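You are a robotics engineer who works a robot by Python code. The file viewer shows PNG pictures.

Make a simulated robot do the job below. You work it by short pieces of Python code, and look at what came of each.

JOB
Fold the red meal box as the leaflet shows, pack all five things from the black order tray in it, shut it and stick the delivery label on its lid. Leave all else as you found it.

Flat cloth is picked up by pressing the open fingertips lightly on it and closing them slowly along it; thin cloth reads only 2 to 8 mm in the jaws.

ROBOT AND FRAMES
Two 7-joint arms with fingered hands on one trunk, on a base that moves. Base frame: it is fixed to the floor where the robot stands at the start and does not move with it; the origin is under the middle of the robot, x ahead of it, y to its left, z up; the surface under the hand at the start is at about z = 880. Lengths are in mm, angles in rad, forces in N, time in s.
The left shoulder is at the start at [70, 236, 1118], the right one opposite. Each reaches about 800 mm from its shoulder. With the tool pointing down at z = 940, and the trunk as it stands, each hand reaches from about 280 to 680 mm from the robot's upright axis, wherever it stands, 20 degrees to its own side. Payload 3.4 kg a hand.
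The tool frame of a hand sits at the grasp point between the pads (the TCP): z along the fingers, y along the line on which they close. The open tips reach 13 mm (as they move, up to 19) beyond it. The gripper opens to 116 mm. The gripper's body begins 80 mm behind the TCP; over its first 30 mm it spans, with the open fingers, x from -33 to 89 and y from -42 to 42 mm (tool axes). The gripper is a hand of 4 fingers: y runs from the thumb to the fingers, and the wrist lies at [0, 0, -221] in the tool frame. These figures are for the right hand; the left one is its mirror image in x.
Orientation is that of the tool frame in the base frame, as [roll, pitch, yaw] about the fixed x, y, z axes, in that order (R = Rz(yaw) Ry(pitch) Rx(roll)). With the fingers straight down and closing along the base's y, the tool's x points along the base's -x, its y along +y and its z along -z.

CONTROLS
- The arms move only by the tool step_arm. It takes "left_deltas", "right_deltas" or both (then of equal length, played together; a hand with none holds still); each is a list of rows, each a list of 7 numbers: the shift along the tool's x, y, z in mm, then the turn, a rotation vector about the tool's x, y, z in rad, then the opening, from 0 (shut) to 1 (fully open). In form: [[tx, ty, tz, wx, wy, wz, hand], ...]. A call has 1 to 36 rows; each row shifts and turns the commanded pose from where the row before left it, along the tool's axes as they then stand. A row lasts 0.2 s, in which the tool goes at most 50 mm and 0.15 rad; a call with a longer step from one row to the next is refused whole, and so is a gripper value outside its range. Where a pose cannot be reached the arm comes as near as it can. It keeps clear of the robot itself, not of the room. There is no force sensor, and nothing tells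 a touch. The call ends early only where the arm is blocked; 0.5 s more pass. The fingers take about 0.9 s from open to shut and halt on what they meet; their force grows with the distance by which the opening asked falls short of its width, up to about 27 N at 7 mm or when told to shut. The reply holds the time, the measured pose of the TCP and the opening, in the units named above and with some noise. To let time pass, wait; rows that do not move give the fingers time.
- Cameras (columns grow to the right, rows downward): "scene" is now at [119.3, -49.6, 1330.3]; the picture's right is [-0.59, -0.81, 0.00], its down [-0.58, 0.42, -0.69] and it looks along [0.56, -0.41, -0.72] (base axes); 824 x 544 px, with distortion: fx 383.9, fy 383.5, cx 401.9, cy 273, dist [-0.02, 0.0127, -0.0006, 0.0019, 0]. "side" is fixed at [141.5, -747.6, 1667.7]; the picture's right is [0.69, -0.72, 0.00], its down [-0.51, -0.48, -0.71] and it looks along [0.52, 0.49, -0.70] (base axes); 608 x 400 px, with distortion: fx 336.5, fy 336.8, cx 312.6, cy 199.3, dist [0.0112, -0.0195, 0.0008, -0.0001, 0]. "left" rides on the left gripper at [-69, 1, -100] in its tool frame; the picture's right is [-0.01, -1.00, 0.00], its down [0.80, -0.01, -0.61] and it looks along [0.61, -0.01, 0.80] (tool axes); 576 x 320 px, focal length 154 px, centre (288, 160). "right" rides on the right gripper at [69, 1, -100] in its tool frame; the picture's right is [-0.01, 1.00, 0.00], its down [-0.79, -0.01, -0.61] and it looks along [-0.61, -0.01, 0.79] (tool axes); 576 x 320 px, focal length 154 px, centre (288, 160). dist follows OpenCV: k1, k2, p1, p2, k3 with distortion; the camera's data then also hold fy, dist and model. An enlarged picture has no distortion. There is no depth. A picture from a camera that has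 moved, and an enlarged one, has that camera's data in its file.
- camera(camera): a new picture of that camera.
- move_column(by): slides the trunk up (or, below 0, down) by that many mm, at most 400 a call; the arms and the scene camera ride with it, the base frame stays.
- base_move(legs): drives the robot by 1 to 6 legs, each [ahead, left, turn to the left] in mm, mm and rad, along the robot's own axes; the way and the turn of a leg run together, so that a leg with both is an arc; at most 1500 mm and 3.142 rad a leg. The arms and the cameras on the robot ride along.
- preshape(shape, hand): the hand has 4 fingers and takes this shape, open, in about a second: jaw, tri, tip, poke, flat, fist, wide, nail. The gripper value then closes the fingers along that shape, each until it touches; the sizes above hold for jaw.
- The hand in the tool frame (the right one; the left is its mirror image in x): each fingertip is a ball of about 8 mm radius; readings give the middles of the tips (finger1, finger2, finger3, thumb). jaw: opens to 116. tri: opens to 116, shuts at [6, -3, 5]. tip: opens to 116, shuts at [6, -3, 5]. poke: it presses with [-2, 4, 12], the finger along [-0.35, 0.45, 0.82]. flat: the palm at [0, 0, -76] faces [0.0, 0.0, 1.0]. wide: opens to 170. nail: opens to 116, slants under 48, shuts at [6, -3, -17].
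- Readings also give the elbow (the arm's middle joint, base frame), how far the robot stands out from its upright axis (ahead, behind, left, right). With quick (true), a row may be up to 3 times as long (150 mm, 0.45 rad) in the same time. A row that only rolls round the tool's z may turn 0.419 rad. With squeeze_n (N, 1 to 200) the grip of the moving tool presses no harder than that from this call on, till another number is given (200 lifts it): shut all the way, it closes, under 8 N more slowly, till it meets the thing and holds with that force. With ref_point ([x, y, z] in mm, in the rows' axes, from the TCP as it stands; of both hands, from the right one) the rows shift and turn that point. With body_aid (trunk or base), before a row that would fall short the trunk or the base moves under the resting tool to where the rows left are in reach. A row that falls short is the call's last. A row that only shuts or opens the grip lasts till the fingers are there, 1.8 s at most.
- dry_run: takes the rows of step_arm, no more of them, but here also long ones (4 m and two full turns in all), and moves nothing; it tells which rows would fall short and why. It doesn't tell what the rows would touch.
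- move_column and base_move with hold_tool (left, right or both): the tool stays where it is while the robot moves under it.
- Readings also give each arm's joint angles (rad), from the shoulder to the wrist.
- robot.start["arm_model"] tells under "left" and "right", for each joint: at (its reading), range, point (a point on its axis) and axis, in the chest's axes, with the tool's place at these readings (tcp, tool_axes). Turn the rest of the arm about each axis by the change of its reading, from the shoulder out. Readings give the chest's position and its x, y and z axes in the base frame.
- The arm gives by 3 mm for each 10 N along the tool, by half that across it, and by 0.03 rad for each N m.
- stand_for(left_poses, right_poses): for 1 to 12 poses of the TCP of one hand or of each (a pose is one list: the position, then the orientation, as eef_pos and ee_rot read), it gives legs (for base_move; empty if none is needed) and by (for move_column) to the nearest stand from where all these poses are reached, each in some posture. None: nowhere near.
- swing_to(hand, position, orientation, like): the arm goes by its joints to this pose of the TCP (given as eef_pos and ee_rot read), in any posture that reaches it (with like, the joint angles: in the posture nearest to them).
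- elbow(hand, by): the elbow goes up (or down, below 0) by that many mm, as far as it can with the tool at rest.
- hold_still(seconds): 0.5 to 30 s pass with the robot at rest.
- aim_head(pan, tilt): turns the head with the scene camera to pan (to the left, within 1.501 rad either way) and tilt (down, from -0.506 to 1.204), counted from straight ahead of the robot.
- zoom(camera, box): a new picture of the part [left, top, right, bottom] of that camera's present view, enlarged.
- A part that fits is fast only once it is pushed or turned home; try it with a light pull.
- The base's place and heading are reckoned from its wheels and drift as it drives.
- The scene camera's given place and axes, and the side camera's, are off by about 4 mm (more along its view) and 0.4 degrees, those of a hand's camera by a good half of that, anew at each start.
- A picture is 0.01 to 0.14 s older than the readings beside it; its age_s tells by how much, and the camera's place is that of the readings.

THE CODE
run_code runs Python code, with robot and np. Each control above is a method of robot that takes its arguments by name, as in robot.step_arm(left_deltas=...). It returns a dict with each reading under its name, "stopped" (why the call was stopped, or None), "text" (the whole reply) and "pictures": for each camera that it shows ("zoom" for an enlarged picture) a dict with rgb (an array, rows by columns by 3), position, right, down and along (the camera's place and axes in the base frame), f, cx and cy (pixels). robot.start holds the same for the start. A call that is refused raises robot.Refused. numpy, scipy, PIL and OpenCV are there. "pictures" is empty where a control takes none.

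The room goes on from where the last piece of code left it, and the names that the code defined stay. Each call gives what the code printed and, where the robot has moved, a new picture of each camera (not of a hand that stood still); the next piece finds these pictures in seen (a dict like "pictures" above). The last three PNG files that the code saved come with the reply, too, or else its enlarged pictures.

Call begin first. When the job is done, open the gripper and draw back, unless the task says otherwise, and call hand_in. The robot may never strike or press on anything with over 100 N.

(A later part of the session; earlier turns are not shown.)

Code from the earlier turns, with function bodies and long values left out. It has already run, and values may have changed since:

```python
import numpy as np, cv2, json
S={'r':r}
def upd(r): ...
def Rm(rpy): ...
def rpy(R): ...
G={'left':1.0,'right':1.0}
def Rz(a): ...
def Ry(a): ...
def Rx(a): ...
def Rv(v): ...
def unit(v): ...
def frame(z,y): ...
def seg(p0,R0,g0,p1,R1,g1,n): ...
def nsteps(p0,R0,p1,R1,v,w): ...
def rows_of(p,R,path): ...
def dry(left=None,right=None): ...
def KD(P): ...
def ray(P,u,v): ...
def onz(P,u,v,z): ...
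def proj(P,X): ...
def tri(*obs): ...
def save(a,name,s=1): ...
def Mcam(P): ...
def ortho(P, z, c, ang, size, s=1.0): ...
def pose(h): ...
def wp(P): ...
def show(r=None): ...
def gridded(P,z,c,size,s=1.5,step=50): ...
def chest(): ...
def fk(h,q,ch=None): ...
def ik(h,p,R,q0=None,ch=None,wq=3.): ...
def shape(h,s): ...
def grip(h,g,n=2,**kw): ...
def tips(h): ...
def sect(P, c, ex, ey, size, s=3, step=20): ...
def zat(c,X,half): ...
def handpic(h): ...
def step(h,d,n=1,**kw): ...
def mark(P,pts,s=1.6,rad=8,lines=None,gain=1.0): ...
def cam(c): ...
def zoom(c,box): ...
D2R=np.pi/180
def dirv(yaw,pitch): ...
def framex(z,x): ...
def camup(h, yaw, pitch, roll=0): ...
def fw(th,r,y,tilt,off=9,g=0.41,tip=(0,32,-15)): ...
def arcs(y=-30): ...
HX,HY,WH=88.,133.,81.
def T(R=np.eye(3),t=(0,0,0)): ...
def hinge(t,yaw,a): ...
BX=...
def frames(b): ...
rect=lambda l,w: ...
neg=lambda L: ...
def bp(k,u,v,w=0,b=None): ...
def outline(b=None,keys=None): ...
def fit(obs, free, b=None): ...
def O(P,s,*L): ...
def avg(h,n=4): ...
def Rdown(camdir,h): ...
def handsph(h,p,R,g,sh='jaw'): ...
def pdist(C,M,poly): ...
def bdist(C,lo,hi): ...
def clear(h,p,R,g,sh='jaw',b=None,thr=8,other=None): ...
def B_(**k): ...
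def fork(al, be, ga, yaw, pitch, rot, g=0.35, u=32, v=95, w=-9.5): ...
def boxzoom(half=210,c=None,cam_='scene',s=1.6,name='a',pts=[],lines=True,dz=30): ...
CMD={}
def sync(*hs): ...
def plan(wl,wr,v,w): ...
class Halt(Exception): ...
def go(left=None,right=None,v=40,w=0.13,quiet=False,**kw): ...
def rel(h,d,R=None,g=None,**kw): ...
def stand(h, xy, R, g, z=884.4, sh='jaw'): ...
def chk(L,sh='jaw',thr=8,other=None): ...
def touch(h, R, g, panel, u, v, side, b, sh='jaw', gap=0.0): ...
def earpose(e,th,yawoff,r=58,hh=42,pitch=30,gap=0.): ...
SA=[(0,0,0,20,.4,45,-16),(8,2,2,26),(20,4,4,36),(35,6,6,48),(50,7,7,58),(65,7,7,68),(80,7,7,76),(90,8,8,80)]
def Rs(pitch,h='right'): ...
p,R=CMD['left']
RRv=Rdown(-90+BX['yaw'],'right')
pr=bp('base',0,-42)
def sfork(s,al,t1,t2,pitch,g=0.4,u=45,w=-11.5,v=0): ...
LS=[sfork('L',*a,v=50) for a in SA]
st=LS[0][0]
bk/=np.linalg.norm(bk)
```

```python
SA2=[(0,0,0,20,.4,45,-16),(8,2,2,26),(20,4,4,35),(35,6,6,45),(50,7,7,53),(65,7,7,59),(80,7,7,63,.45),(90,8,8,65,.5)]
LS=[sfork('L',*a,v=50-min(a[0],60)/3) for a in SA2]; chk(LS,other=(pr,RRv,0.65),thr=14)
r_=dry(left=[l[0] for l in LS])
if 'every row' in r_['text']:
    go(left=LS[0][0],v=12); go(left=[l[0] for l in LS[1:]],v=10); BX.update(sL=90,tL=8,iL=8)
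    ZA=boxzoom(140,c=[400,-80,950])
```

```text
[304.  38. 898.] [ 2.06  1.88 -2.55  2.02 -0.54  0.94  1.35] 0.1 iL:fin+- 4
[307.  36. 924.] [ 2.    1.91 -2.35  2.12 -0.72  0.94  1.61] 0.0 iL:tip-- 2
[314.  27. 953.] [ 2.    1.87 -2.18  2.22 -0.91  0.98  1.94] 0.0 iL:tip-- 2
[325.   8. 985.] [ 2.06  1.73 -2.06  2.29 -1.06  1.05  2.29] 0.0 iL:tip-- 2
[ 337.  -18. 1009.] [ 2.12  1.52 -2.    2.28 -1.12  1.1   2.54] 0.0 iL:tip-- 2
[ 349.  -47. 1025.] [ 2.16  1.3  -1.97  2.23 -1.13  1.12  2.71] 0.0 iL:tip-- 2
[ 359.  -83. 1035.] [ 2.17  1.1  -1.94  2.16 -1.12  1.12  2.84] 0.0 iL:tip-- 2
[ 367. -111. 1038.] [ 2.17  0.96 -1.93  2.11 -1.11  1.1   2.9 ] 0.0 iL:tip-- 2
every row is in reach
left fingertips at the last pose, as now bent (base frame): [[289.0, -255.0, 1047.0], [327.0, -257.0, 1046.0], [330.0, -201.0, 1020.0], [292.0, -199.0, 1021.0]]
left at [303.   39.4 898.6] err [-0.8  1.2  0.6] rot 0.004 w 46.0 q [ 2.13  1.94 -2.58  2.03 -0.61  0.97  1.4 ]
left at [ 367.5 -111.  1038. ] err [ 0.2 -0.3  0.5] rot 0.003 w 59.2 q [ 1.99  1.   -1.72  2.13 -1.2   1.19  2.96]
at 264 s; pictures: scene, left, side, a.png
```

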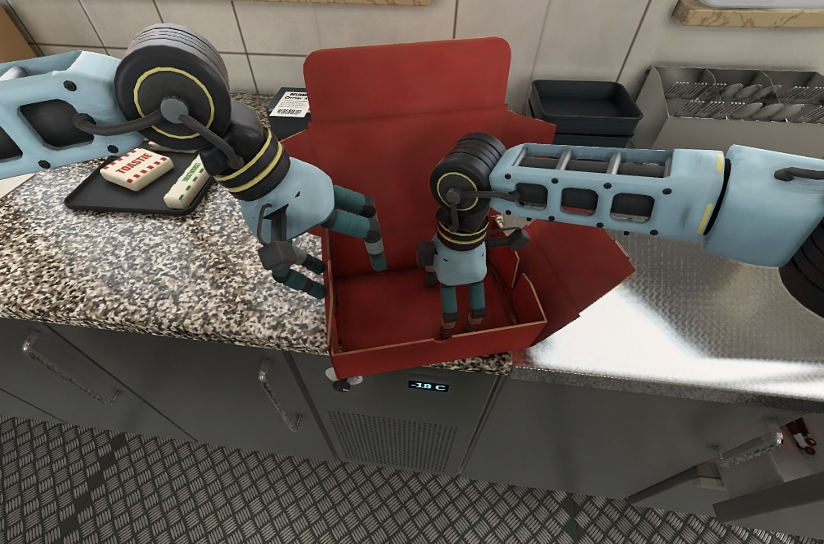

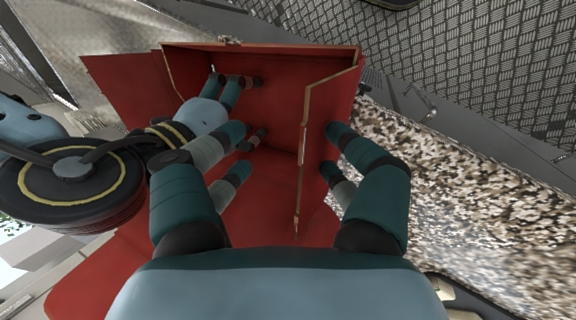

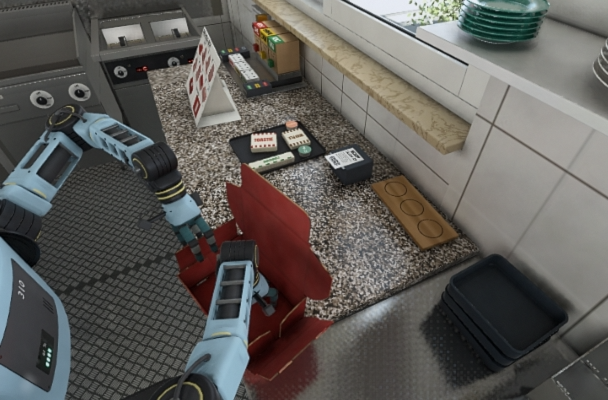

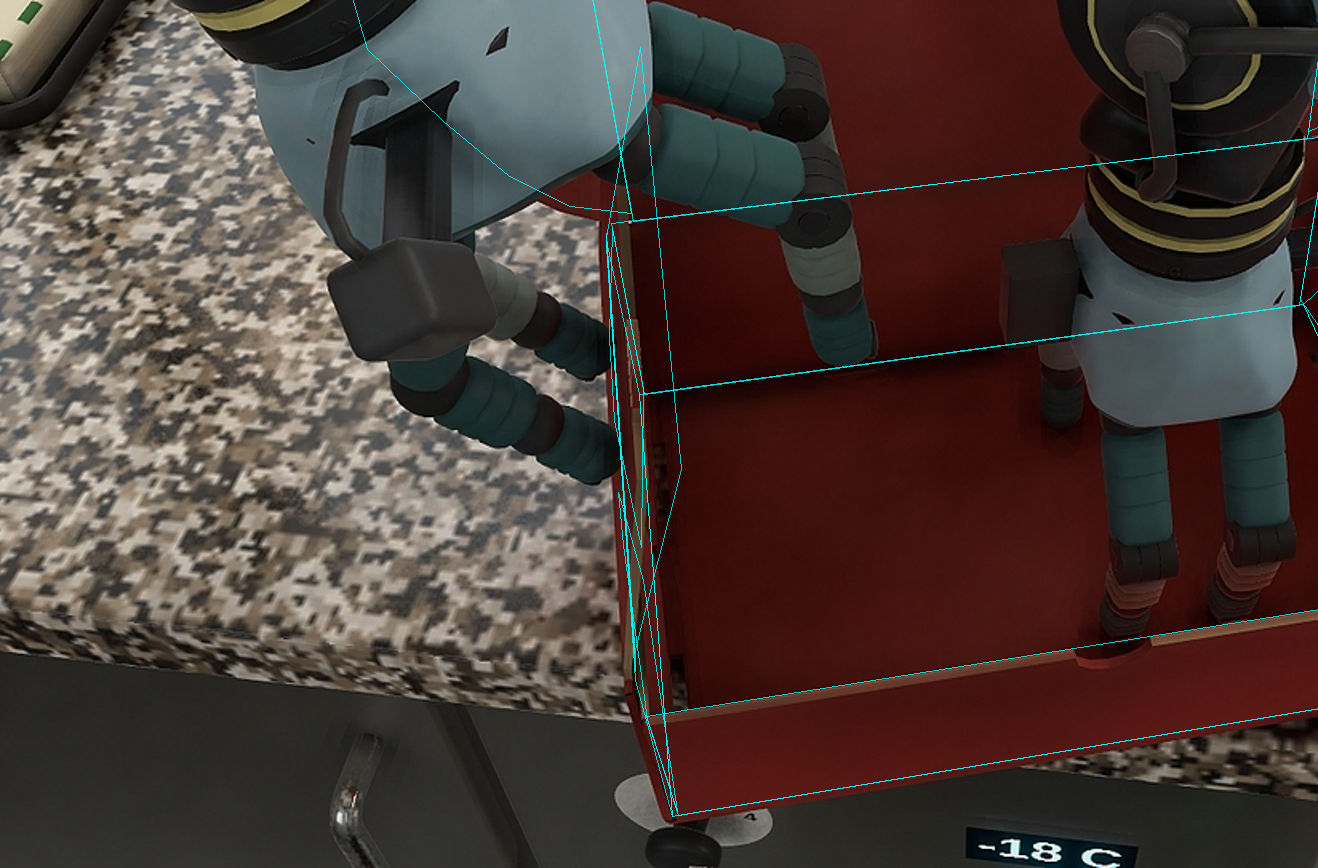

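```python
go(left=[sfork('L',*a,v=30)[0] for a in [(80,6,6,63,.5,45,-18),(68,3,3,60,.55,45,-28),(56,0,0,56,.65,45,-44)]],v=12)
BX.update(sL=55,tL=0,iL=0)
p,R=CMD['left']; go(left=(p-80*R[:,2],),v=25)
def sec(s,S_,Z_,X=0):
    k=1 if s=='L' else -1; return bp('base',X,k*(HY-S_),Z_)
def jawpose(s,pin,pout,flip,X=0):
    # inner and outer fingertip centres in the section plane (s inward, z up)
    a=sec(s,*pin,X); b=sec(s,*pout,X); d=np.linalg.norm(a-b); y=(a-b)/d
    e=np.array(pin)-np.array(pout); e=e/np.linalg.norm(e); z=sec(s,e[1],-e[0])-sec(s,0,0)
    R=frame(z,-y if flip else y); return ((a+b)/2-5*R[:,2],R,float(np.clip((d/2-8)/58,0,1)))
def roll(s,phi,flip,X=0,r=50,so=-12,zo=None):
    f=phi*D2R; st_=min(max(phi,0),180)/2*D2R
    hs,hz=6*np.sin(st_),82+6*np.cos(st_)
    pin=(hs+r*np.sin(f)-9.8*np.cos(f),hz+r*np.cos(f)+9.8*np.sin(f))
    if zo is None: zo=np.interp(phi,[0,120,180],[52,48,32])
    b=B_(**{'s'+s:90,'t'+s:phi/2,'i'+s:phi/2})
    return jawpose(s,pin,(so,zo),flip,X),b,('left' if s=='L' else 'right')
PH=[10,25,40,55,70,85,100,115,130,145,158,168]
LR=[roll('L',f,True,-8) for f in PH]; chk(LR,other=(pr,RRv,0.65),thr=10); print([round(l[0][2],2) for l in LR])
ap=[jawpose('L',(s+6,102),(s-3,52),True,-8) for s in (-130,-90,-50,-12)]
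for t in ap: print(t[0].round(),ik('left',t[0],t[1]),clear('left',*t))
ZA=boxzoom(160,c=[400,-80,950])
```

```text
left at [335.4  -5.1 998.7] err [-1.7  0.5  0.3] rot 0.001 w 75.1 q [ 1.86  1.54 -1.75  2.29 -1.17  1.15  2.54]
left at [ 324.    36.8 1065.1] err [-0.8 -0.6  0.4] rot 0.003 w 75.2 q [ 1.95  1.62 -1.6   2.21 -1.01  1.4   2.49]
[376. -62. 979.] [ 2.01  1.37 -2.55  2.04 -2.84 -0.69  0.89] 4.3 eFL:tip++ 1, eBL:tip-+ 1, sL:tip++ 3, iL:tip+- 1
[378. -68. 979.] [ 2.04  1.26 -2.55  2.05 -2.84 -0.57  0.94] 28.4 eFL:tip++ 1, eBL:tip-+ 1, sL:tip++ 3, iL:tip+- 1
[380. -75. 977.] [ 2.07  1.15 -2.55  2.08 -2.84 -0.43  1.01] 50.6 eFL:tip++ 1, eBL:tip-+ 1, sL:tip++ 3, iL:tip+- 1
[382. -81. 973.] [ 2.1   1.04 -2.55  2.11 -2.84 -0.27  1.07] 71.8 eFL:tip++ 1, eBL:tip-+ 1, sL:tip-+ 3, iL:tip-- 1
[383. -86. 968.] [ 2.12  0.93 -2.55  2.16 -2.84 -0.1   1.14] 92.9 eFL:tip++ 1, eBL:tip-+ 1, sL:tip++ 3, iL:tip+- 1
[384. -89. 962.] [ 1.98  1.17 -2.07  2.16 -1.2   0.77 -0.5 ] 0.2 eFL:tip++ 1, eBL:tip-+ 1, sL:tip-+ 3, iL:tip-- 1
[384. -91. 955.] [ 2.03  1.04 -2.09  2.12 -1.25  0.87 -0.37] 0.0 eFL:tip++ 1, eBL:tip-+ 1, sL:tip++ 3, iL:tip+- 1
[385. -91. 948.] [ 2.07  0.91 -2.11  2.08 -1.27  0.97 -0.27] 0.0 eFL:tip++ 1, eBL:tip-+ 1, sL:tip-+ 3, iL:tip-- 1
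[384. -90. 940.] [ 2.08  0.8  -2.12  2.03 -1.27  1.05 -0.22] 0.0 eFL:tip++ 1, eBL:tip-+ 1, sL:tip++ 3, iL:tip+- 1
[383. -86. 933.] [ 2.08  0.72 -2.13  1.99 -1.28  1.11 -0.19] 0.0 eFL:tip++ 1, eBL:tip-+ 1, sL:tip++ 3, iL:tip+- 1
[382. -83. 927.] [ 2.08  0.67 -2.15  1.96 -1.27  1.16 -0.17] 0.0 eFL:tip++ 1, eBL:tip-+ 1, sL:tip-+ 3, iL:tip+- 1
[381. -79. 923.] [ 2.07  0.64 -2.16  1.95 -1.27  1.18 -0.16] 0.0 eFL:tip++ 1, eBL:tip-+ 1, sL:tip++ 3, iL:tip+- 1
[0.62, 0.64, 0.64, 0.63, 0.61, 0.58, 0.53, 0.47, 0.41, 0.34, 0.26, 0.19]
[342.  56. 961.] (array([ 2.168,  1.804, -2.546,  1.9  , -0.293,  1.058, -1.837]), np.float64(0.5305384395190058)) 
[353.  17. 961.] (array([ 2.096,  1.676, -2.546,  1.966, -0.163,  0.909, -1.927]), np.float64(0.5344218532925225)) iL:tip+- 1
[364. -21. 961.] (array([ 1.43 ,  1.547, -1.922,  2.013, -0.034,  0.776, -2.014]), np.float64(0.4103893043501816)) sL:tip++ 4, tL:tip++ 7, iL:fin-- -9
[375. -58. 961.] (array([ 1.07 ,  1.459, -1.541,  2.04 , -0.068,  0.661, -1.969]), np.float64(0.44369304824068956)) eFL:tip++ 4, eBL:tip-+ 4, sL:fin-+ -9, iL:prox-- -12
at 268 s; pictures: scene, left, side, a.png
```

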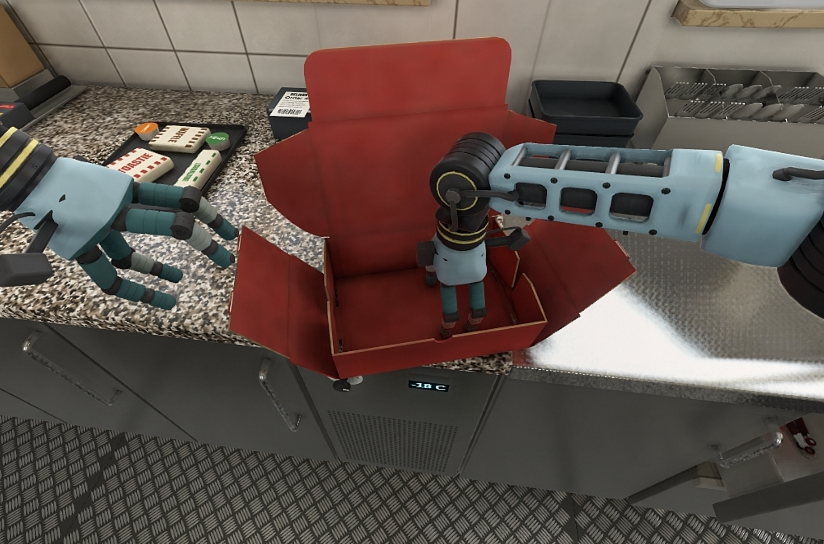

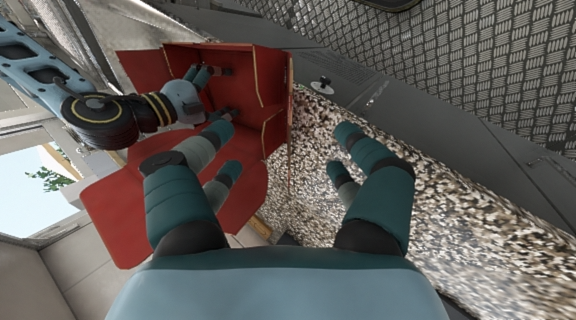

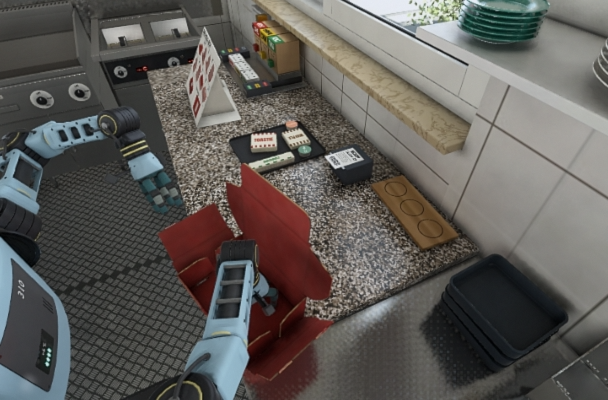

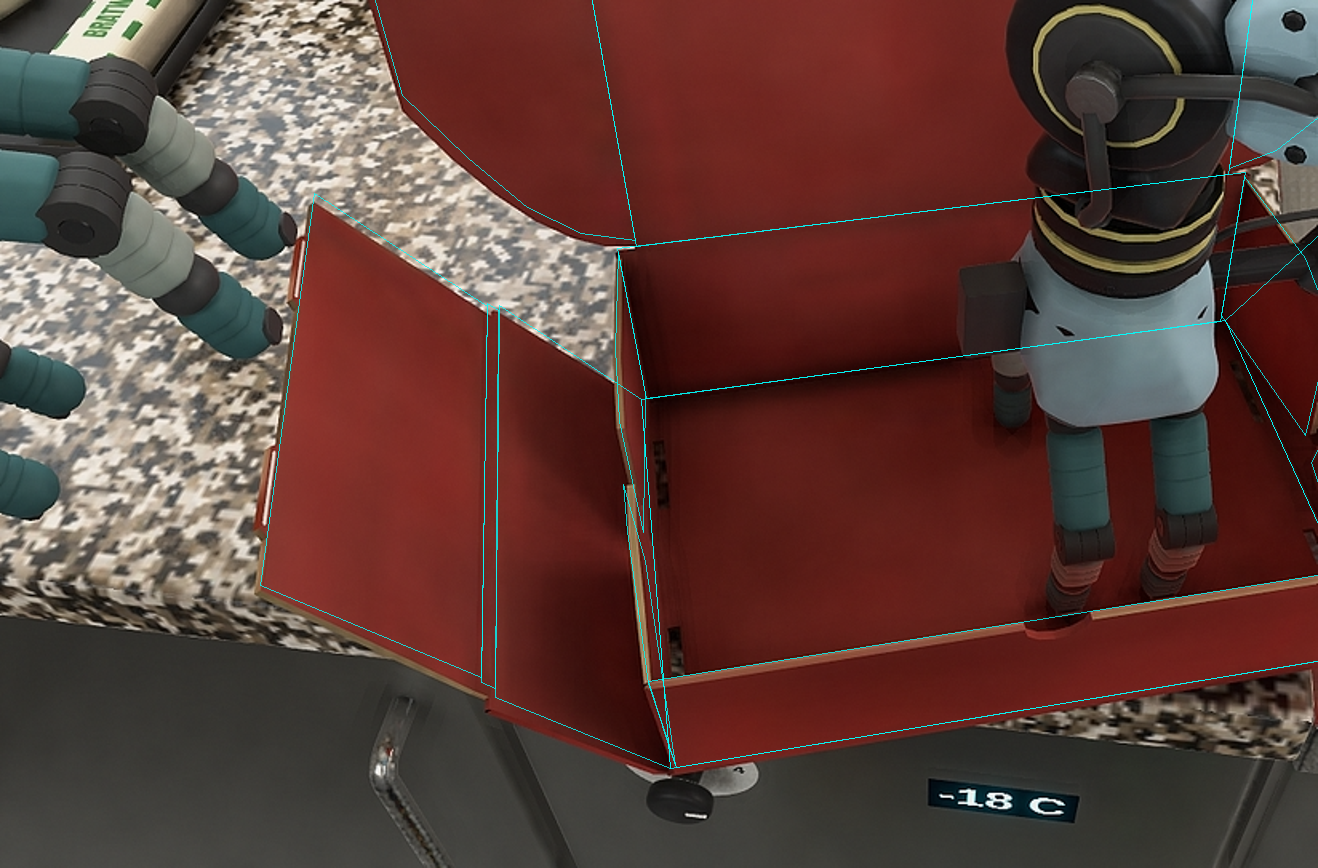

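```python
p,R=CMD['left']; p2=np.array([315,110,1070.])
go(left=[(p2,R,0.3),(p2,R@Rz(np.pi/2)),(p2,R@Rz(np.pi))],w=0.14)
pre=(ap[0][0]+sec('L',-30,45)-sec('L',0,0),ap[0][1],ap[0][2])
r_=dry(left=[pre]+ap+[l[0] for l in LR])
if 'every row' in r_['text']:
    go(left=[pre,ap[0]],v=30); go(left=ap[1:],v=12); BX.update(sL=88,tL=2,iL=2)
    ZA=boxzoom(130,c=[400,-80,950])
```

```text
left at [ 313.6  108.3 1069.8] err [-1.4 -1.7 -0.2] rot 0.003 w 35.0 q [ 2.02  1.74 -1.59  2.06 -0.96  1.58 -0.84]
every row is in reach
left fingertips at the last pose, as now bent (base frame): [[353.0, -177.0, 918.0], [315.0, -175.0, 918.0], [313.0, -225.0, 919.0], [350.0, -228.0, 920.0]]
left at [341.5  55.  962.3] err [-0.9 -0.9  1.4] rot 0.005 w 35.0 q [ 1.77  1.73 -2.22  1.9  -0.15  1.04 -1.95]
left at [374.  -56.2 961. ] err [-0.9  1.3  0.1] rot 0.005 w 35.6 q [ 1.71  1.46 -2.2   2.06  0.06  0.66 -2.07]
at 280 s; pictures: scene, right, left, side, a.png
```

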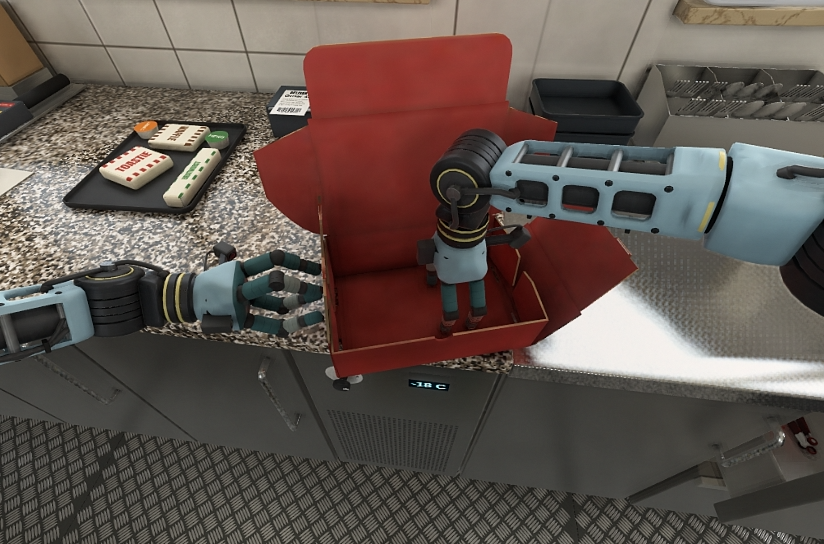

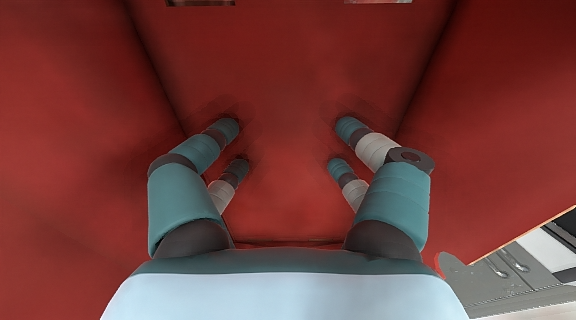

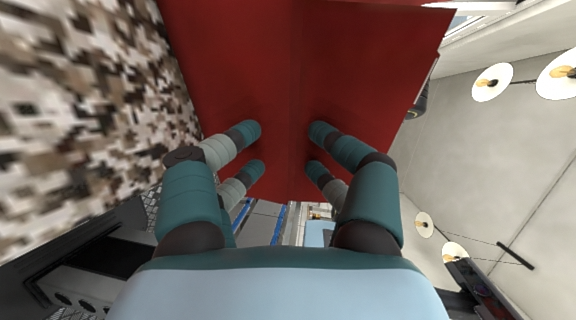

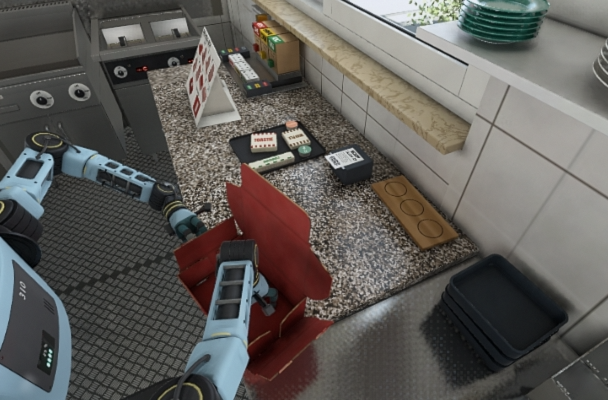

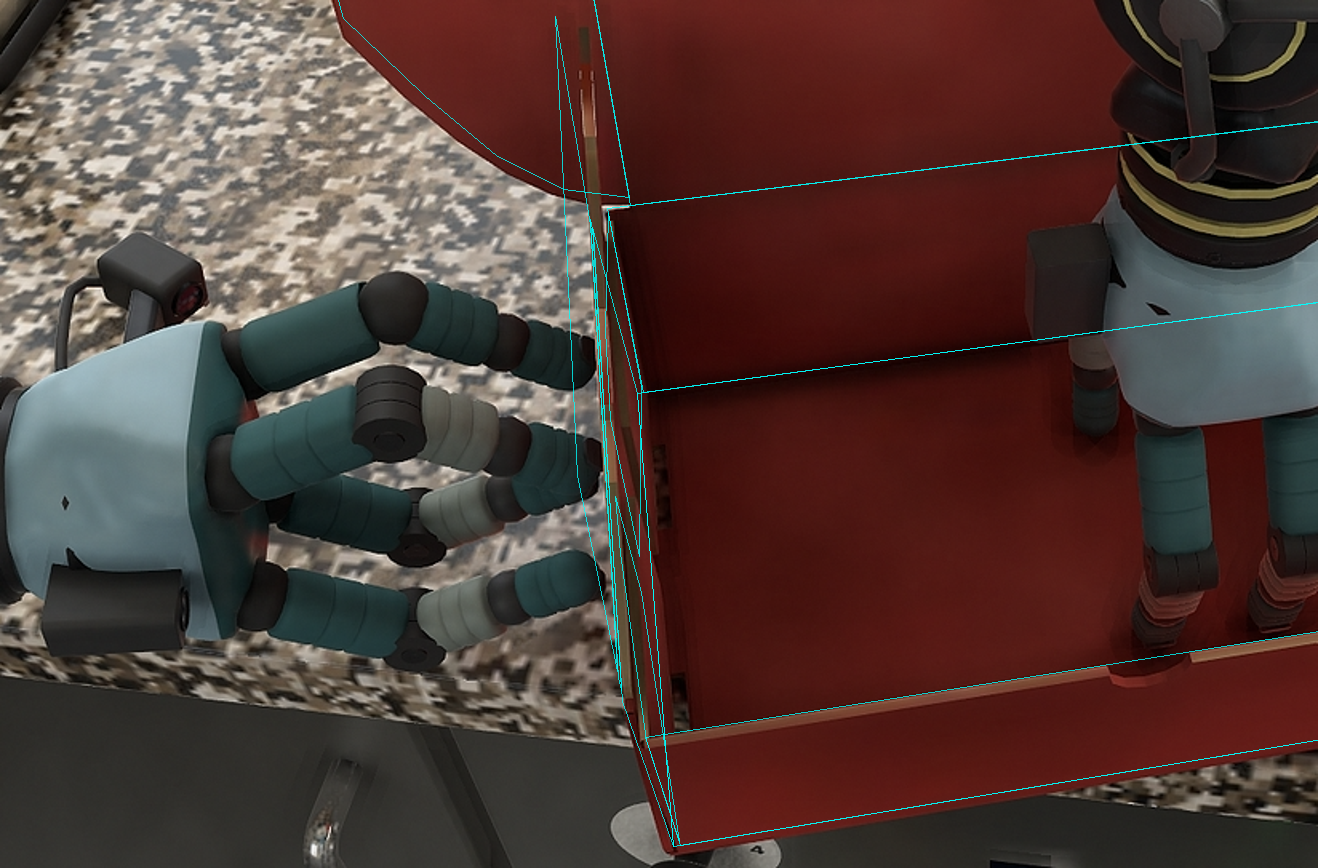

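```python
go(left=[l[0] for l in LR[:7]],v=4,w=0.04); BX.update(sL=90,tL=50,iL=50)
ZA=boxzoom(120,c=[400,-90,950]); PL=cam('left'); save(mark(PL,[],2.2,gain=1.4),'b'); print(tips('left'))
```

```text
left at [384.4 -89.5 957.4] err [-0.   1.4  2.3] rot 0.009 w 65.0 q [ 2.12  1.04 -2.17  2.14 -1.22  0.84 -0.38]
[[ 394.631  -54.134  933.755]
 [ 357.495  -64.665  933.675]
 [ 377.279 -132.116  975.131]
 [ 411.965 -120.66   973.724]]
at 286 s; pictures: scene, left, side, a.png, b.png
```

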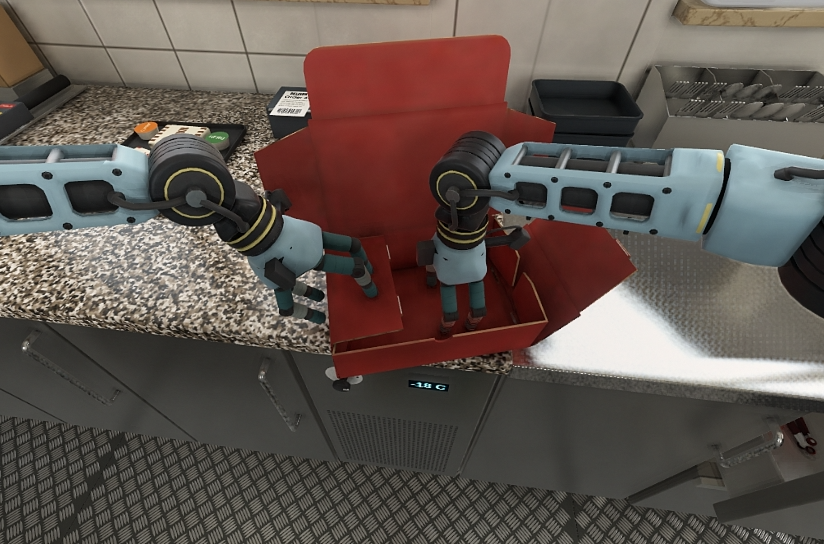

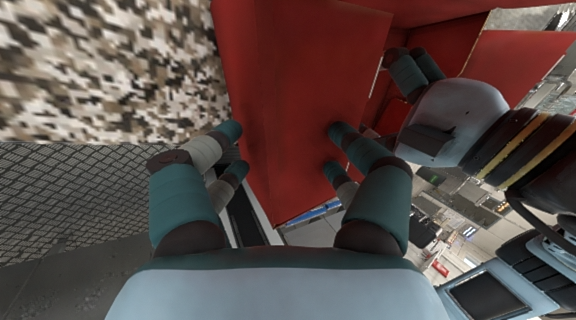

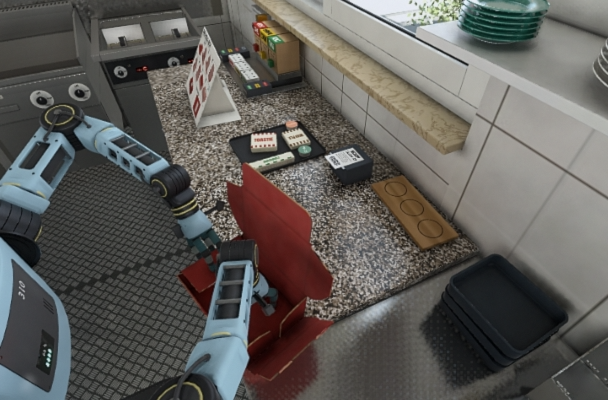

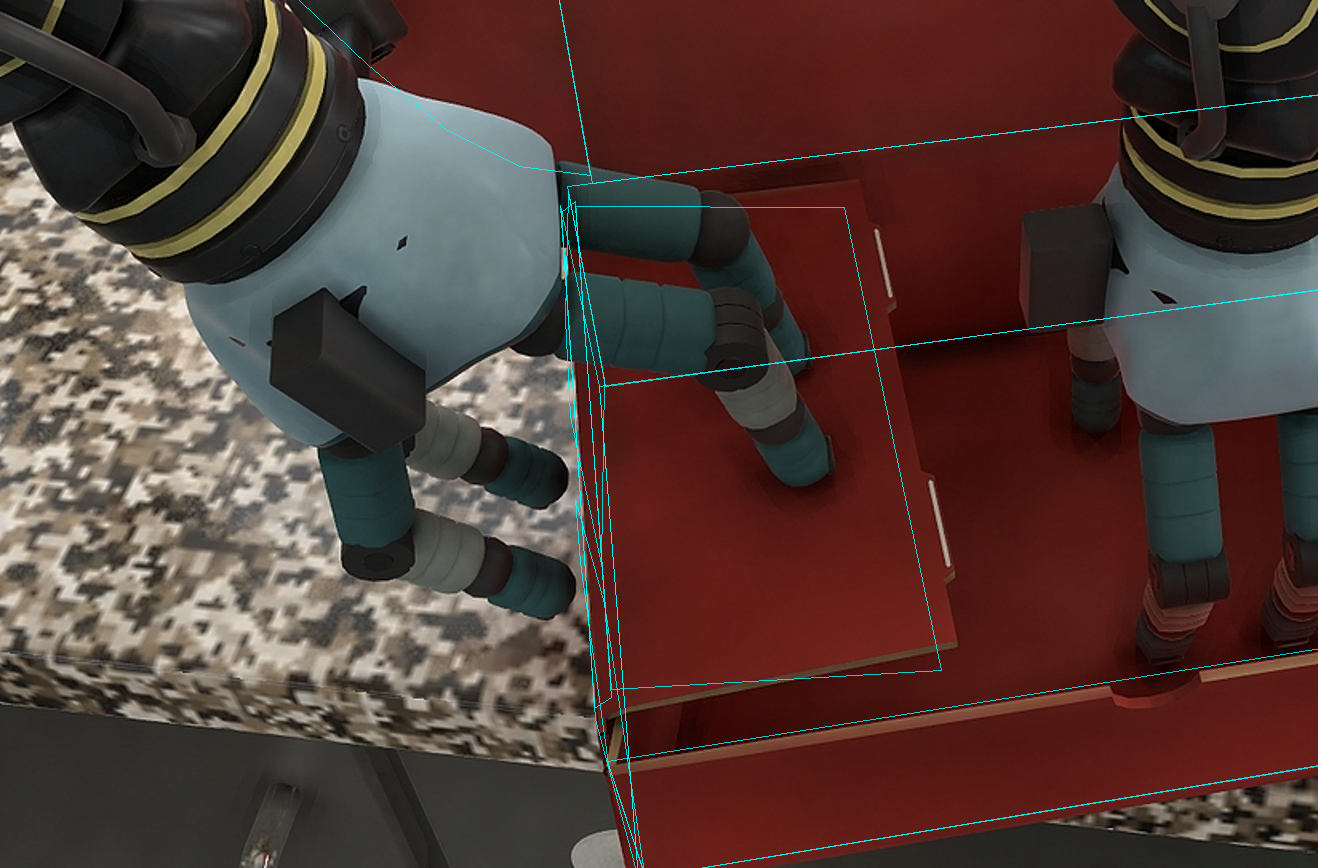

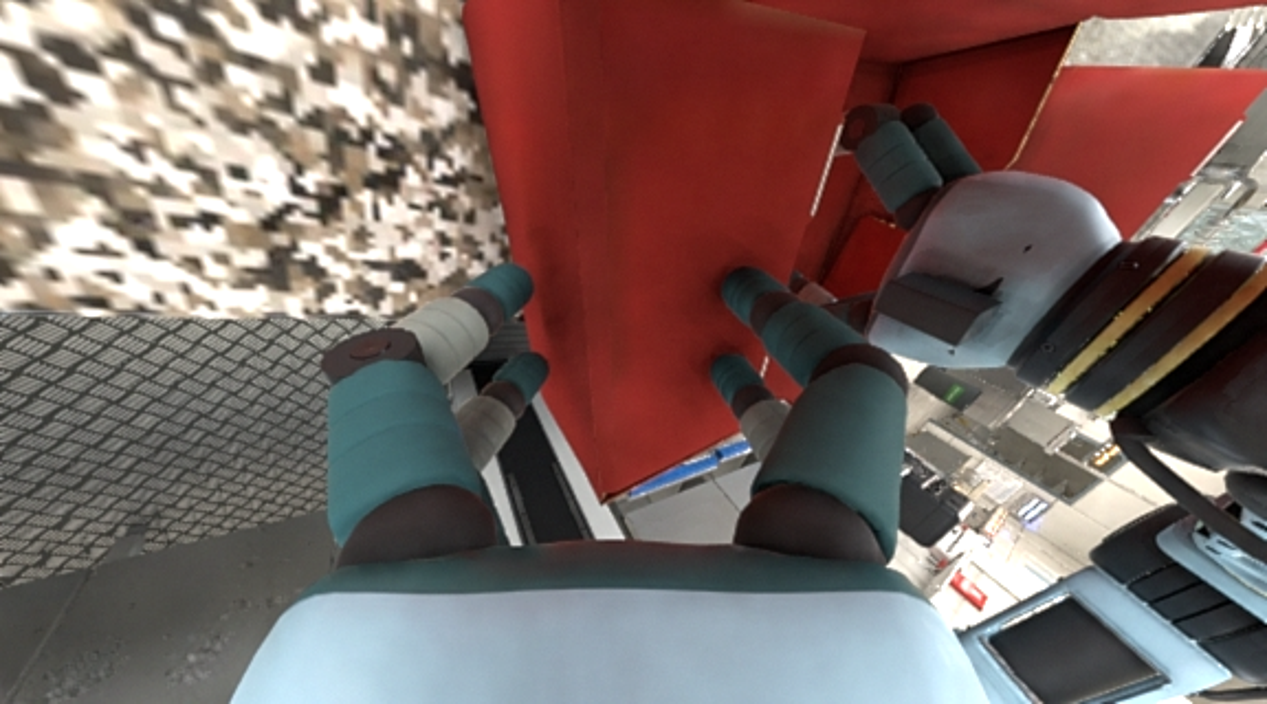

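```python
go(left=[l[0] for l in LR[7:10]],v=4,w=0.04); BX.update(sL=90,tL=80,iL=63)
ZA=boxzoom(120,c=[400,-90,930]); PL=cam('left'); save(mark(PL,[],2.2,gain=1.4),'b'); print(tips('left'),S['r']['left_fingertips'])
```

```text
left at [382.6 -86.7 935.5] err [-0.6 -0.3  2.6] rot 0.003 w 39.2 q [ 2.14  0.71 -2.19  2.   -1.24  1.08 -0.2 ]
[[ 394.272  -60.104  928.427]
 [ 358.539  -70.083  928.81 ]
 [ 371.74  -117.72   936.412]
 [ 407.421 -109.024  935.18 ]] [[-18.5, 23.1, 4.1], [18.6, 23.2, 3.7], [18.9, -26.8, 2.6], [-17.8, -28.0, 4.0]]
at 289 s; pictures: scene, left, side, a.png, b.png
```

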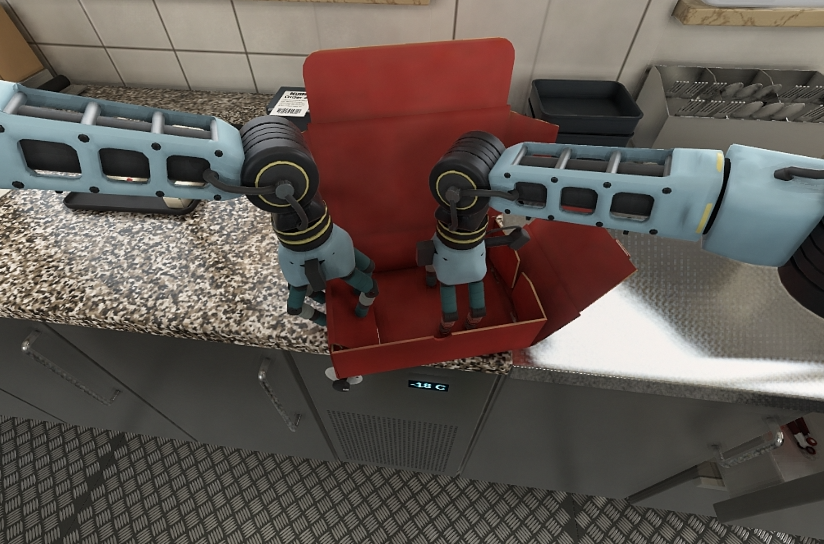

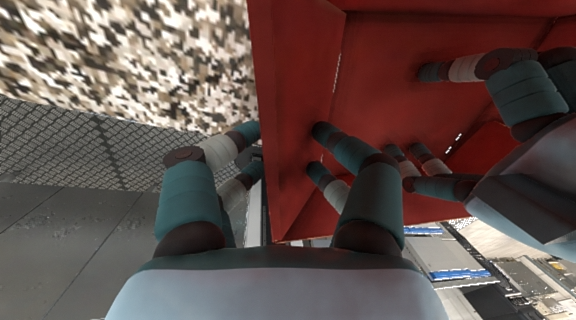

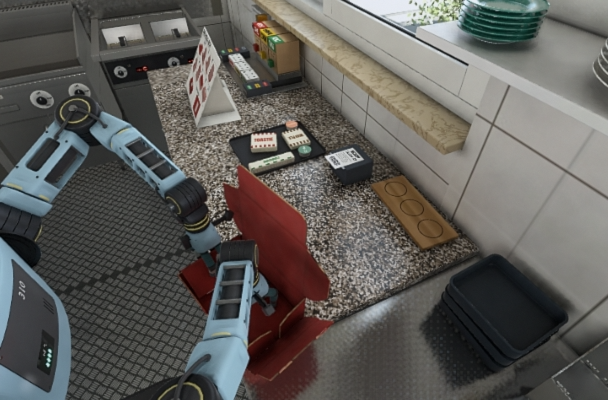

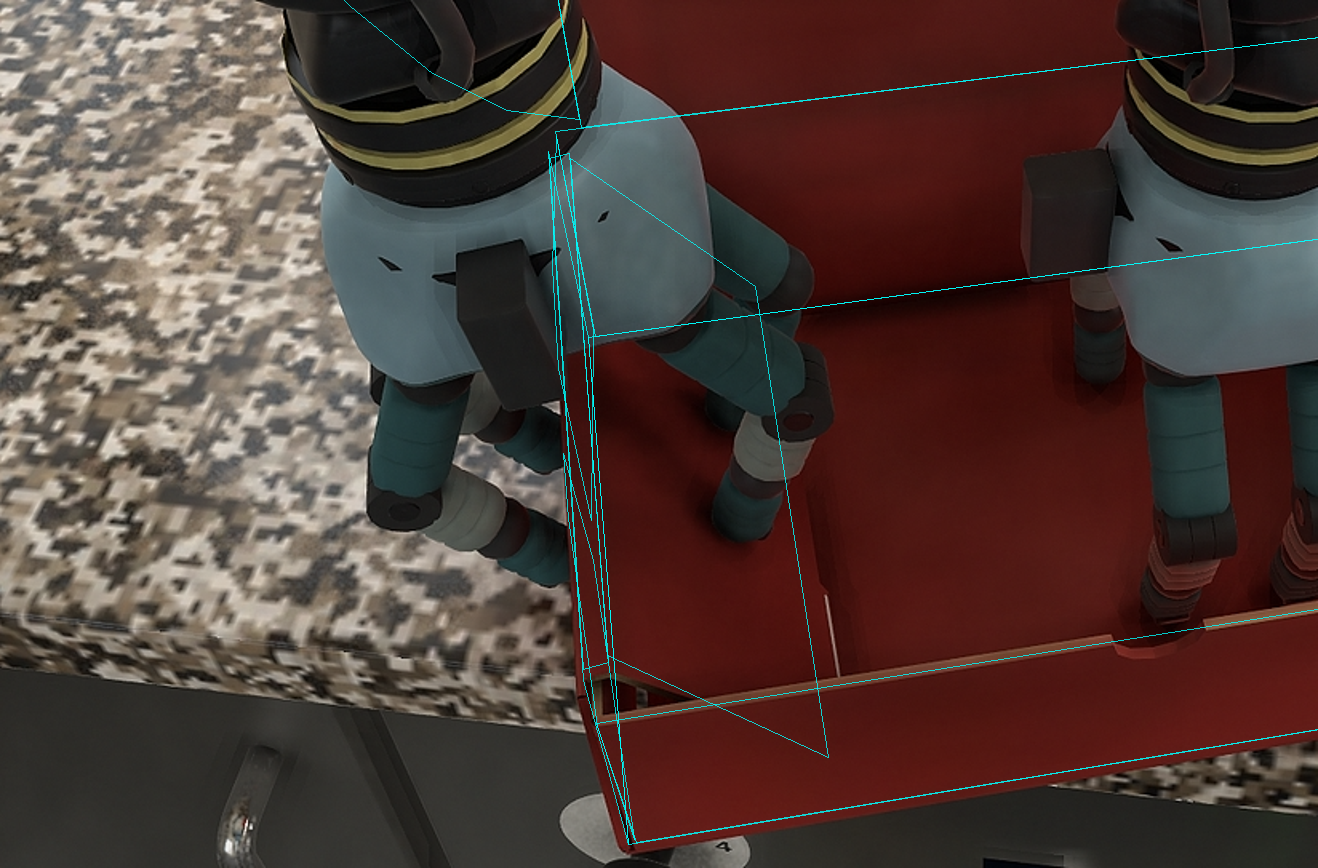

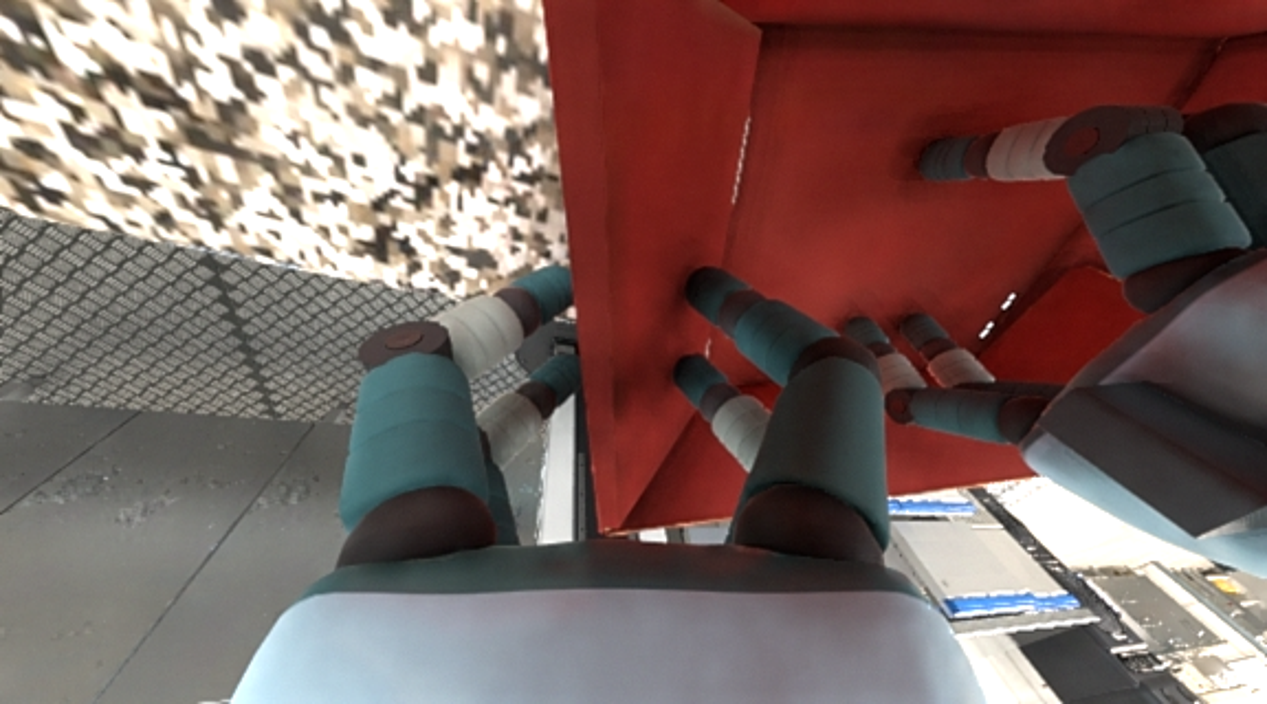

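```python
go(left=[l[0] for l in LR[10:]],v=3,w=0.04); print(S['r']['left_fingertips'])
Z1=zat('left',sec('L',10,5,40),45)
fin=jawpose('L',(16,28),(-11,28),True,-8)
go(left=fin,v=3,w=0.04); print(S['r']['left_fingertips'])
go(left=(None,None,0.)); print(S['r']['left_fingertips']); BX.update(tL=90,iL=90)
Z2=zat('left',sec('L',10,5,40),45)
save(np.vstack([mark(Z1,[],2,gain=1.6),mark(Z2,[],2,gain=1.6)]),'b')
ZA=boxzoom(120,c=[400,-90,930],lines=False)
```

```text
left at [379.6 -78.7 926.7] err [-1.5  0.3  3.2] rot 0.003 w 25.2 q [ 2.15  0.62 -2.22  1.96 -1.22  1.14 -0.18]
[[-18.6, 13.7, 2.9], [18.7, 14.5, 2.1], [18.9, -18.6, 2.4], [-17.8, -17.7, 2.8]]
left at [378.8 -76.5 924.8] err [-1.  -1.8  8.8] rot 0.010 w 24.8 q [ 2.15  0.62 -2.23  1.97 -1.23  1.14 -0.17]
[[-18.9, 10.7, 1.7], [19.2, 10.4, 1.3], [19.3, -14.5, 1.5], [-18.1, -14.6, 1.6]]
left at [378.6 -74.6 921.6] err [-1.3  0.1  5.6] rot 0.008 w 22.4 q [ 2.15  0.62 -2.23  1.97 -1.23  1.14 -0.17]
[[-19.4, 7.8, 0.3], [18.6, 9.3, -0.5], [18.9, -10.9, 0.0], [-17.9, -11.8, 0.6]]
at 292 s; pictures: scene, left, side, b.png, a.png
```

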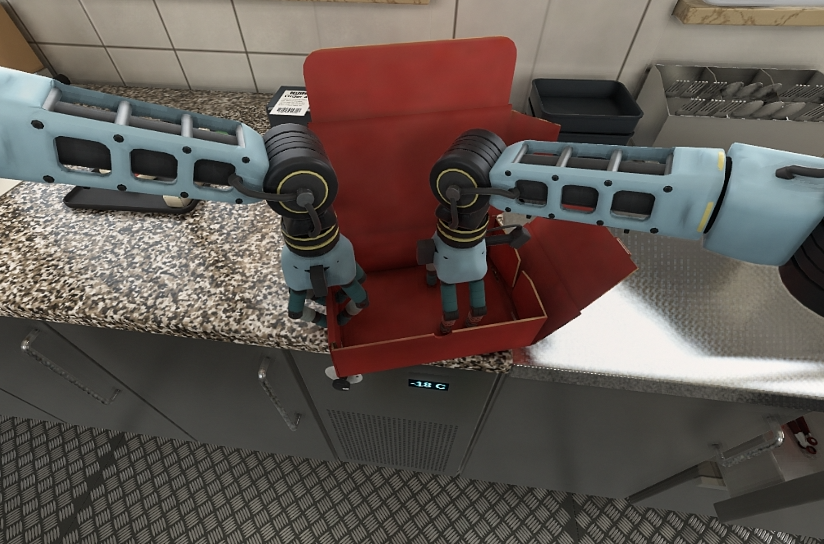

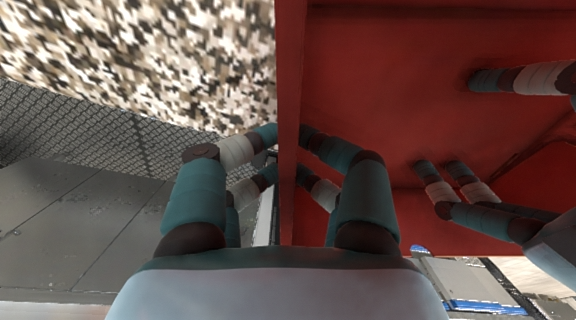

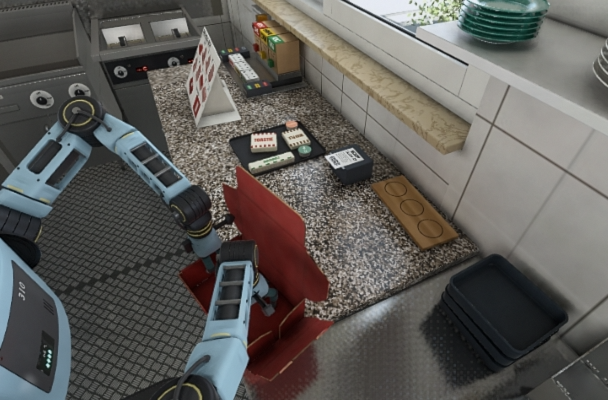

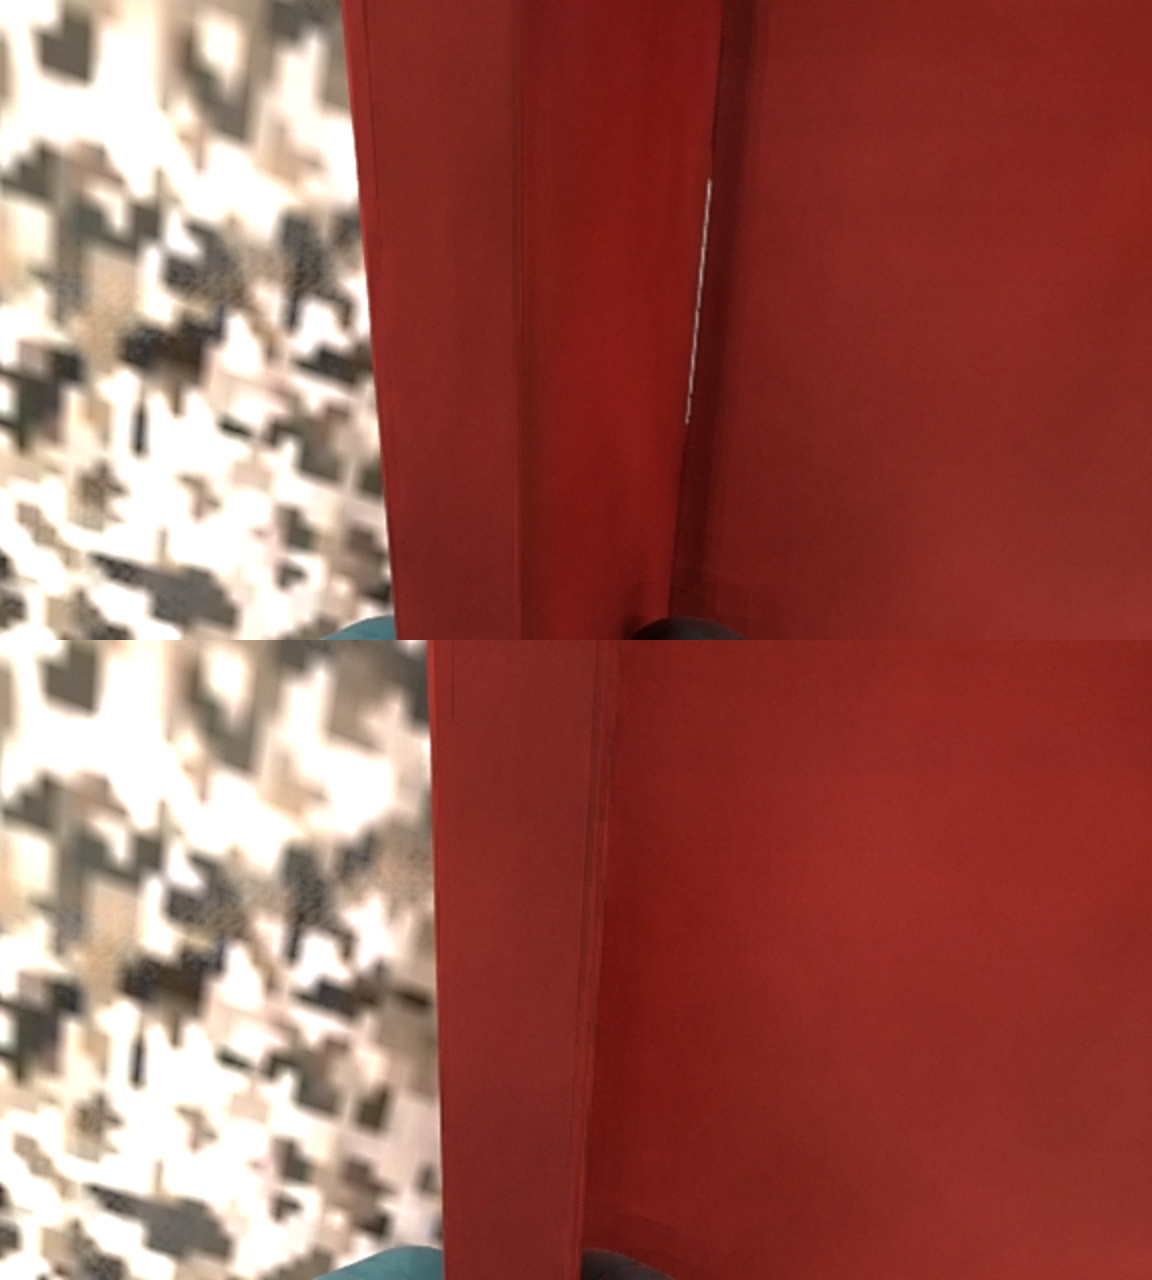

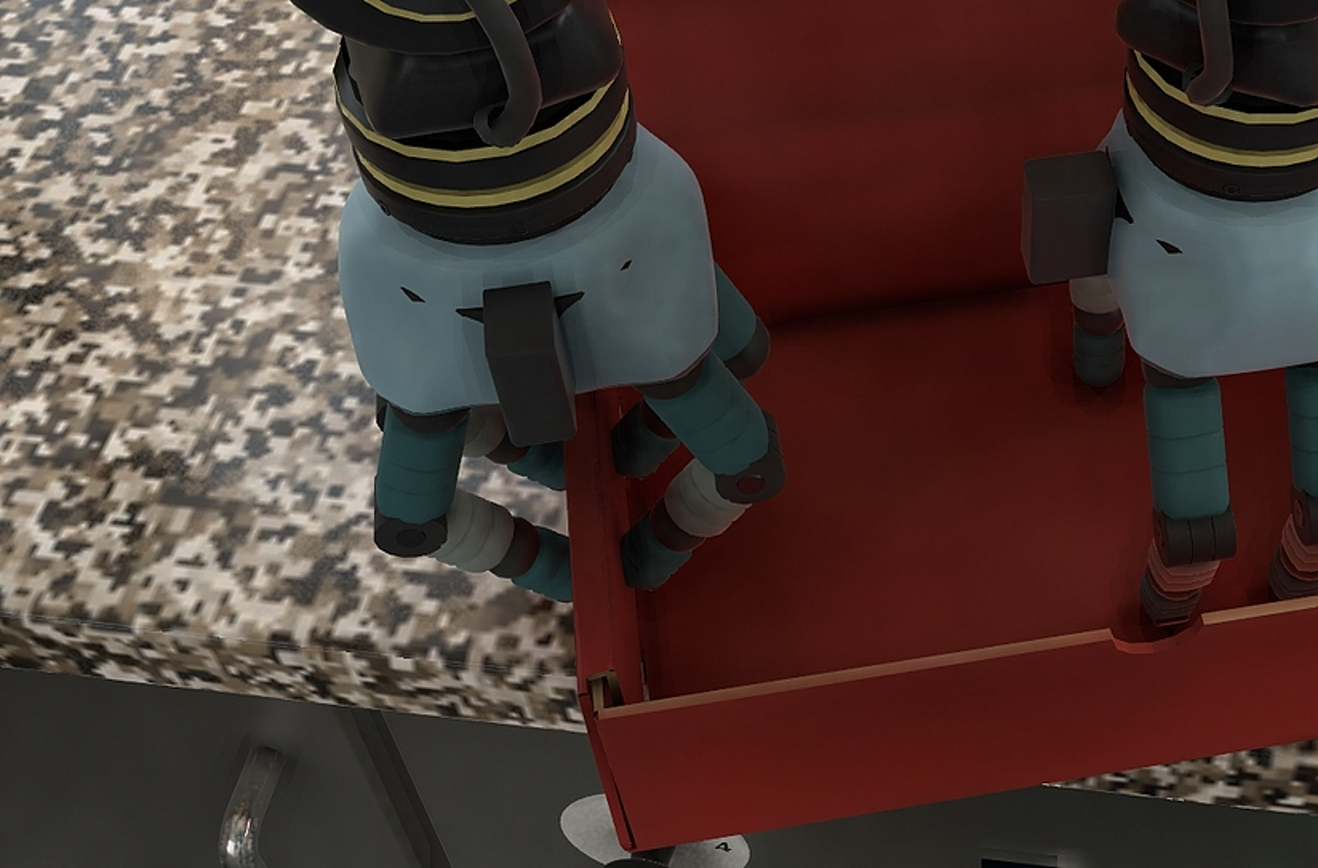

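```python
rel('left',[0,0,4],v=2)
go(left=[(None,None,g) for g in (0.1,0.15,0.2,0.25,0.3,0.4,0.5)]); 
Z2=zat('left',sec('L',10,5,40),45); save(mark(Z2,[],2,gain=1.6),'b')
ZA=boxzoom(100,c=[400,-90,930],lines=False)
```

```text
left at [378.5 -74.5 921.9] err [-1.3  0.2  1.9] rot 0.007 w 22.6 q [ 2.15  0.62 -2.23  1.97 -1.23  1.14 -0.17]
left at [380.4 -75.1 921.9] err [ 0.6 -0.4  1.9] rot 0.006 w 57.7 q [ 2.15  0.63 -2.23  1.97 -1.23  1.14 -0.17]
at 296 s; pictures: scene, left, side, b.png, a.png
```

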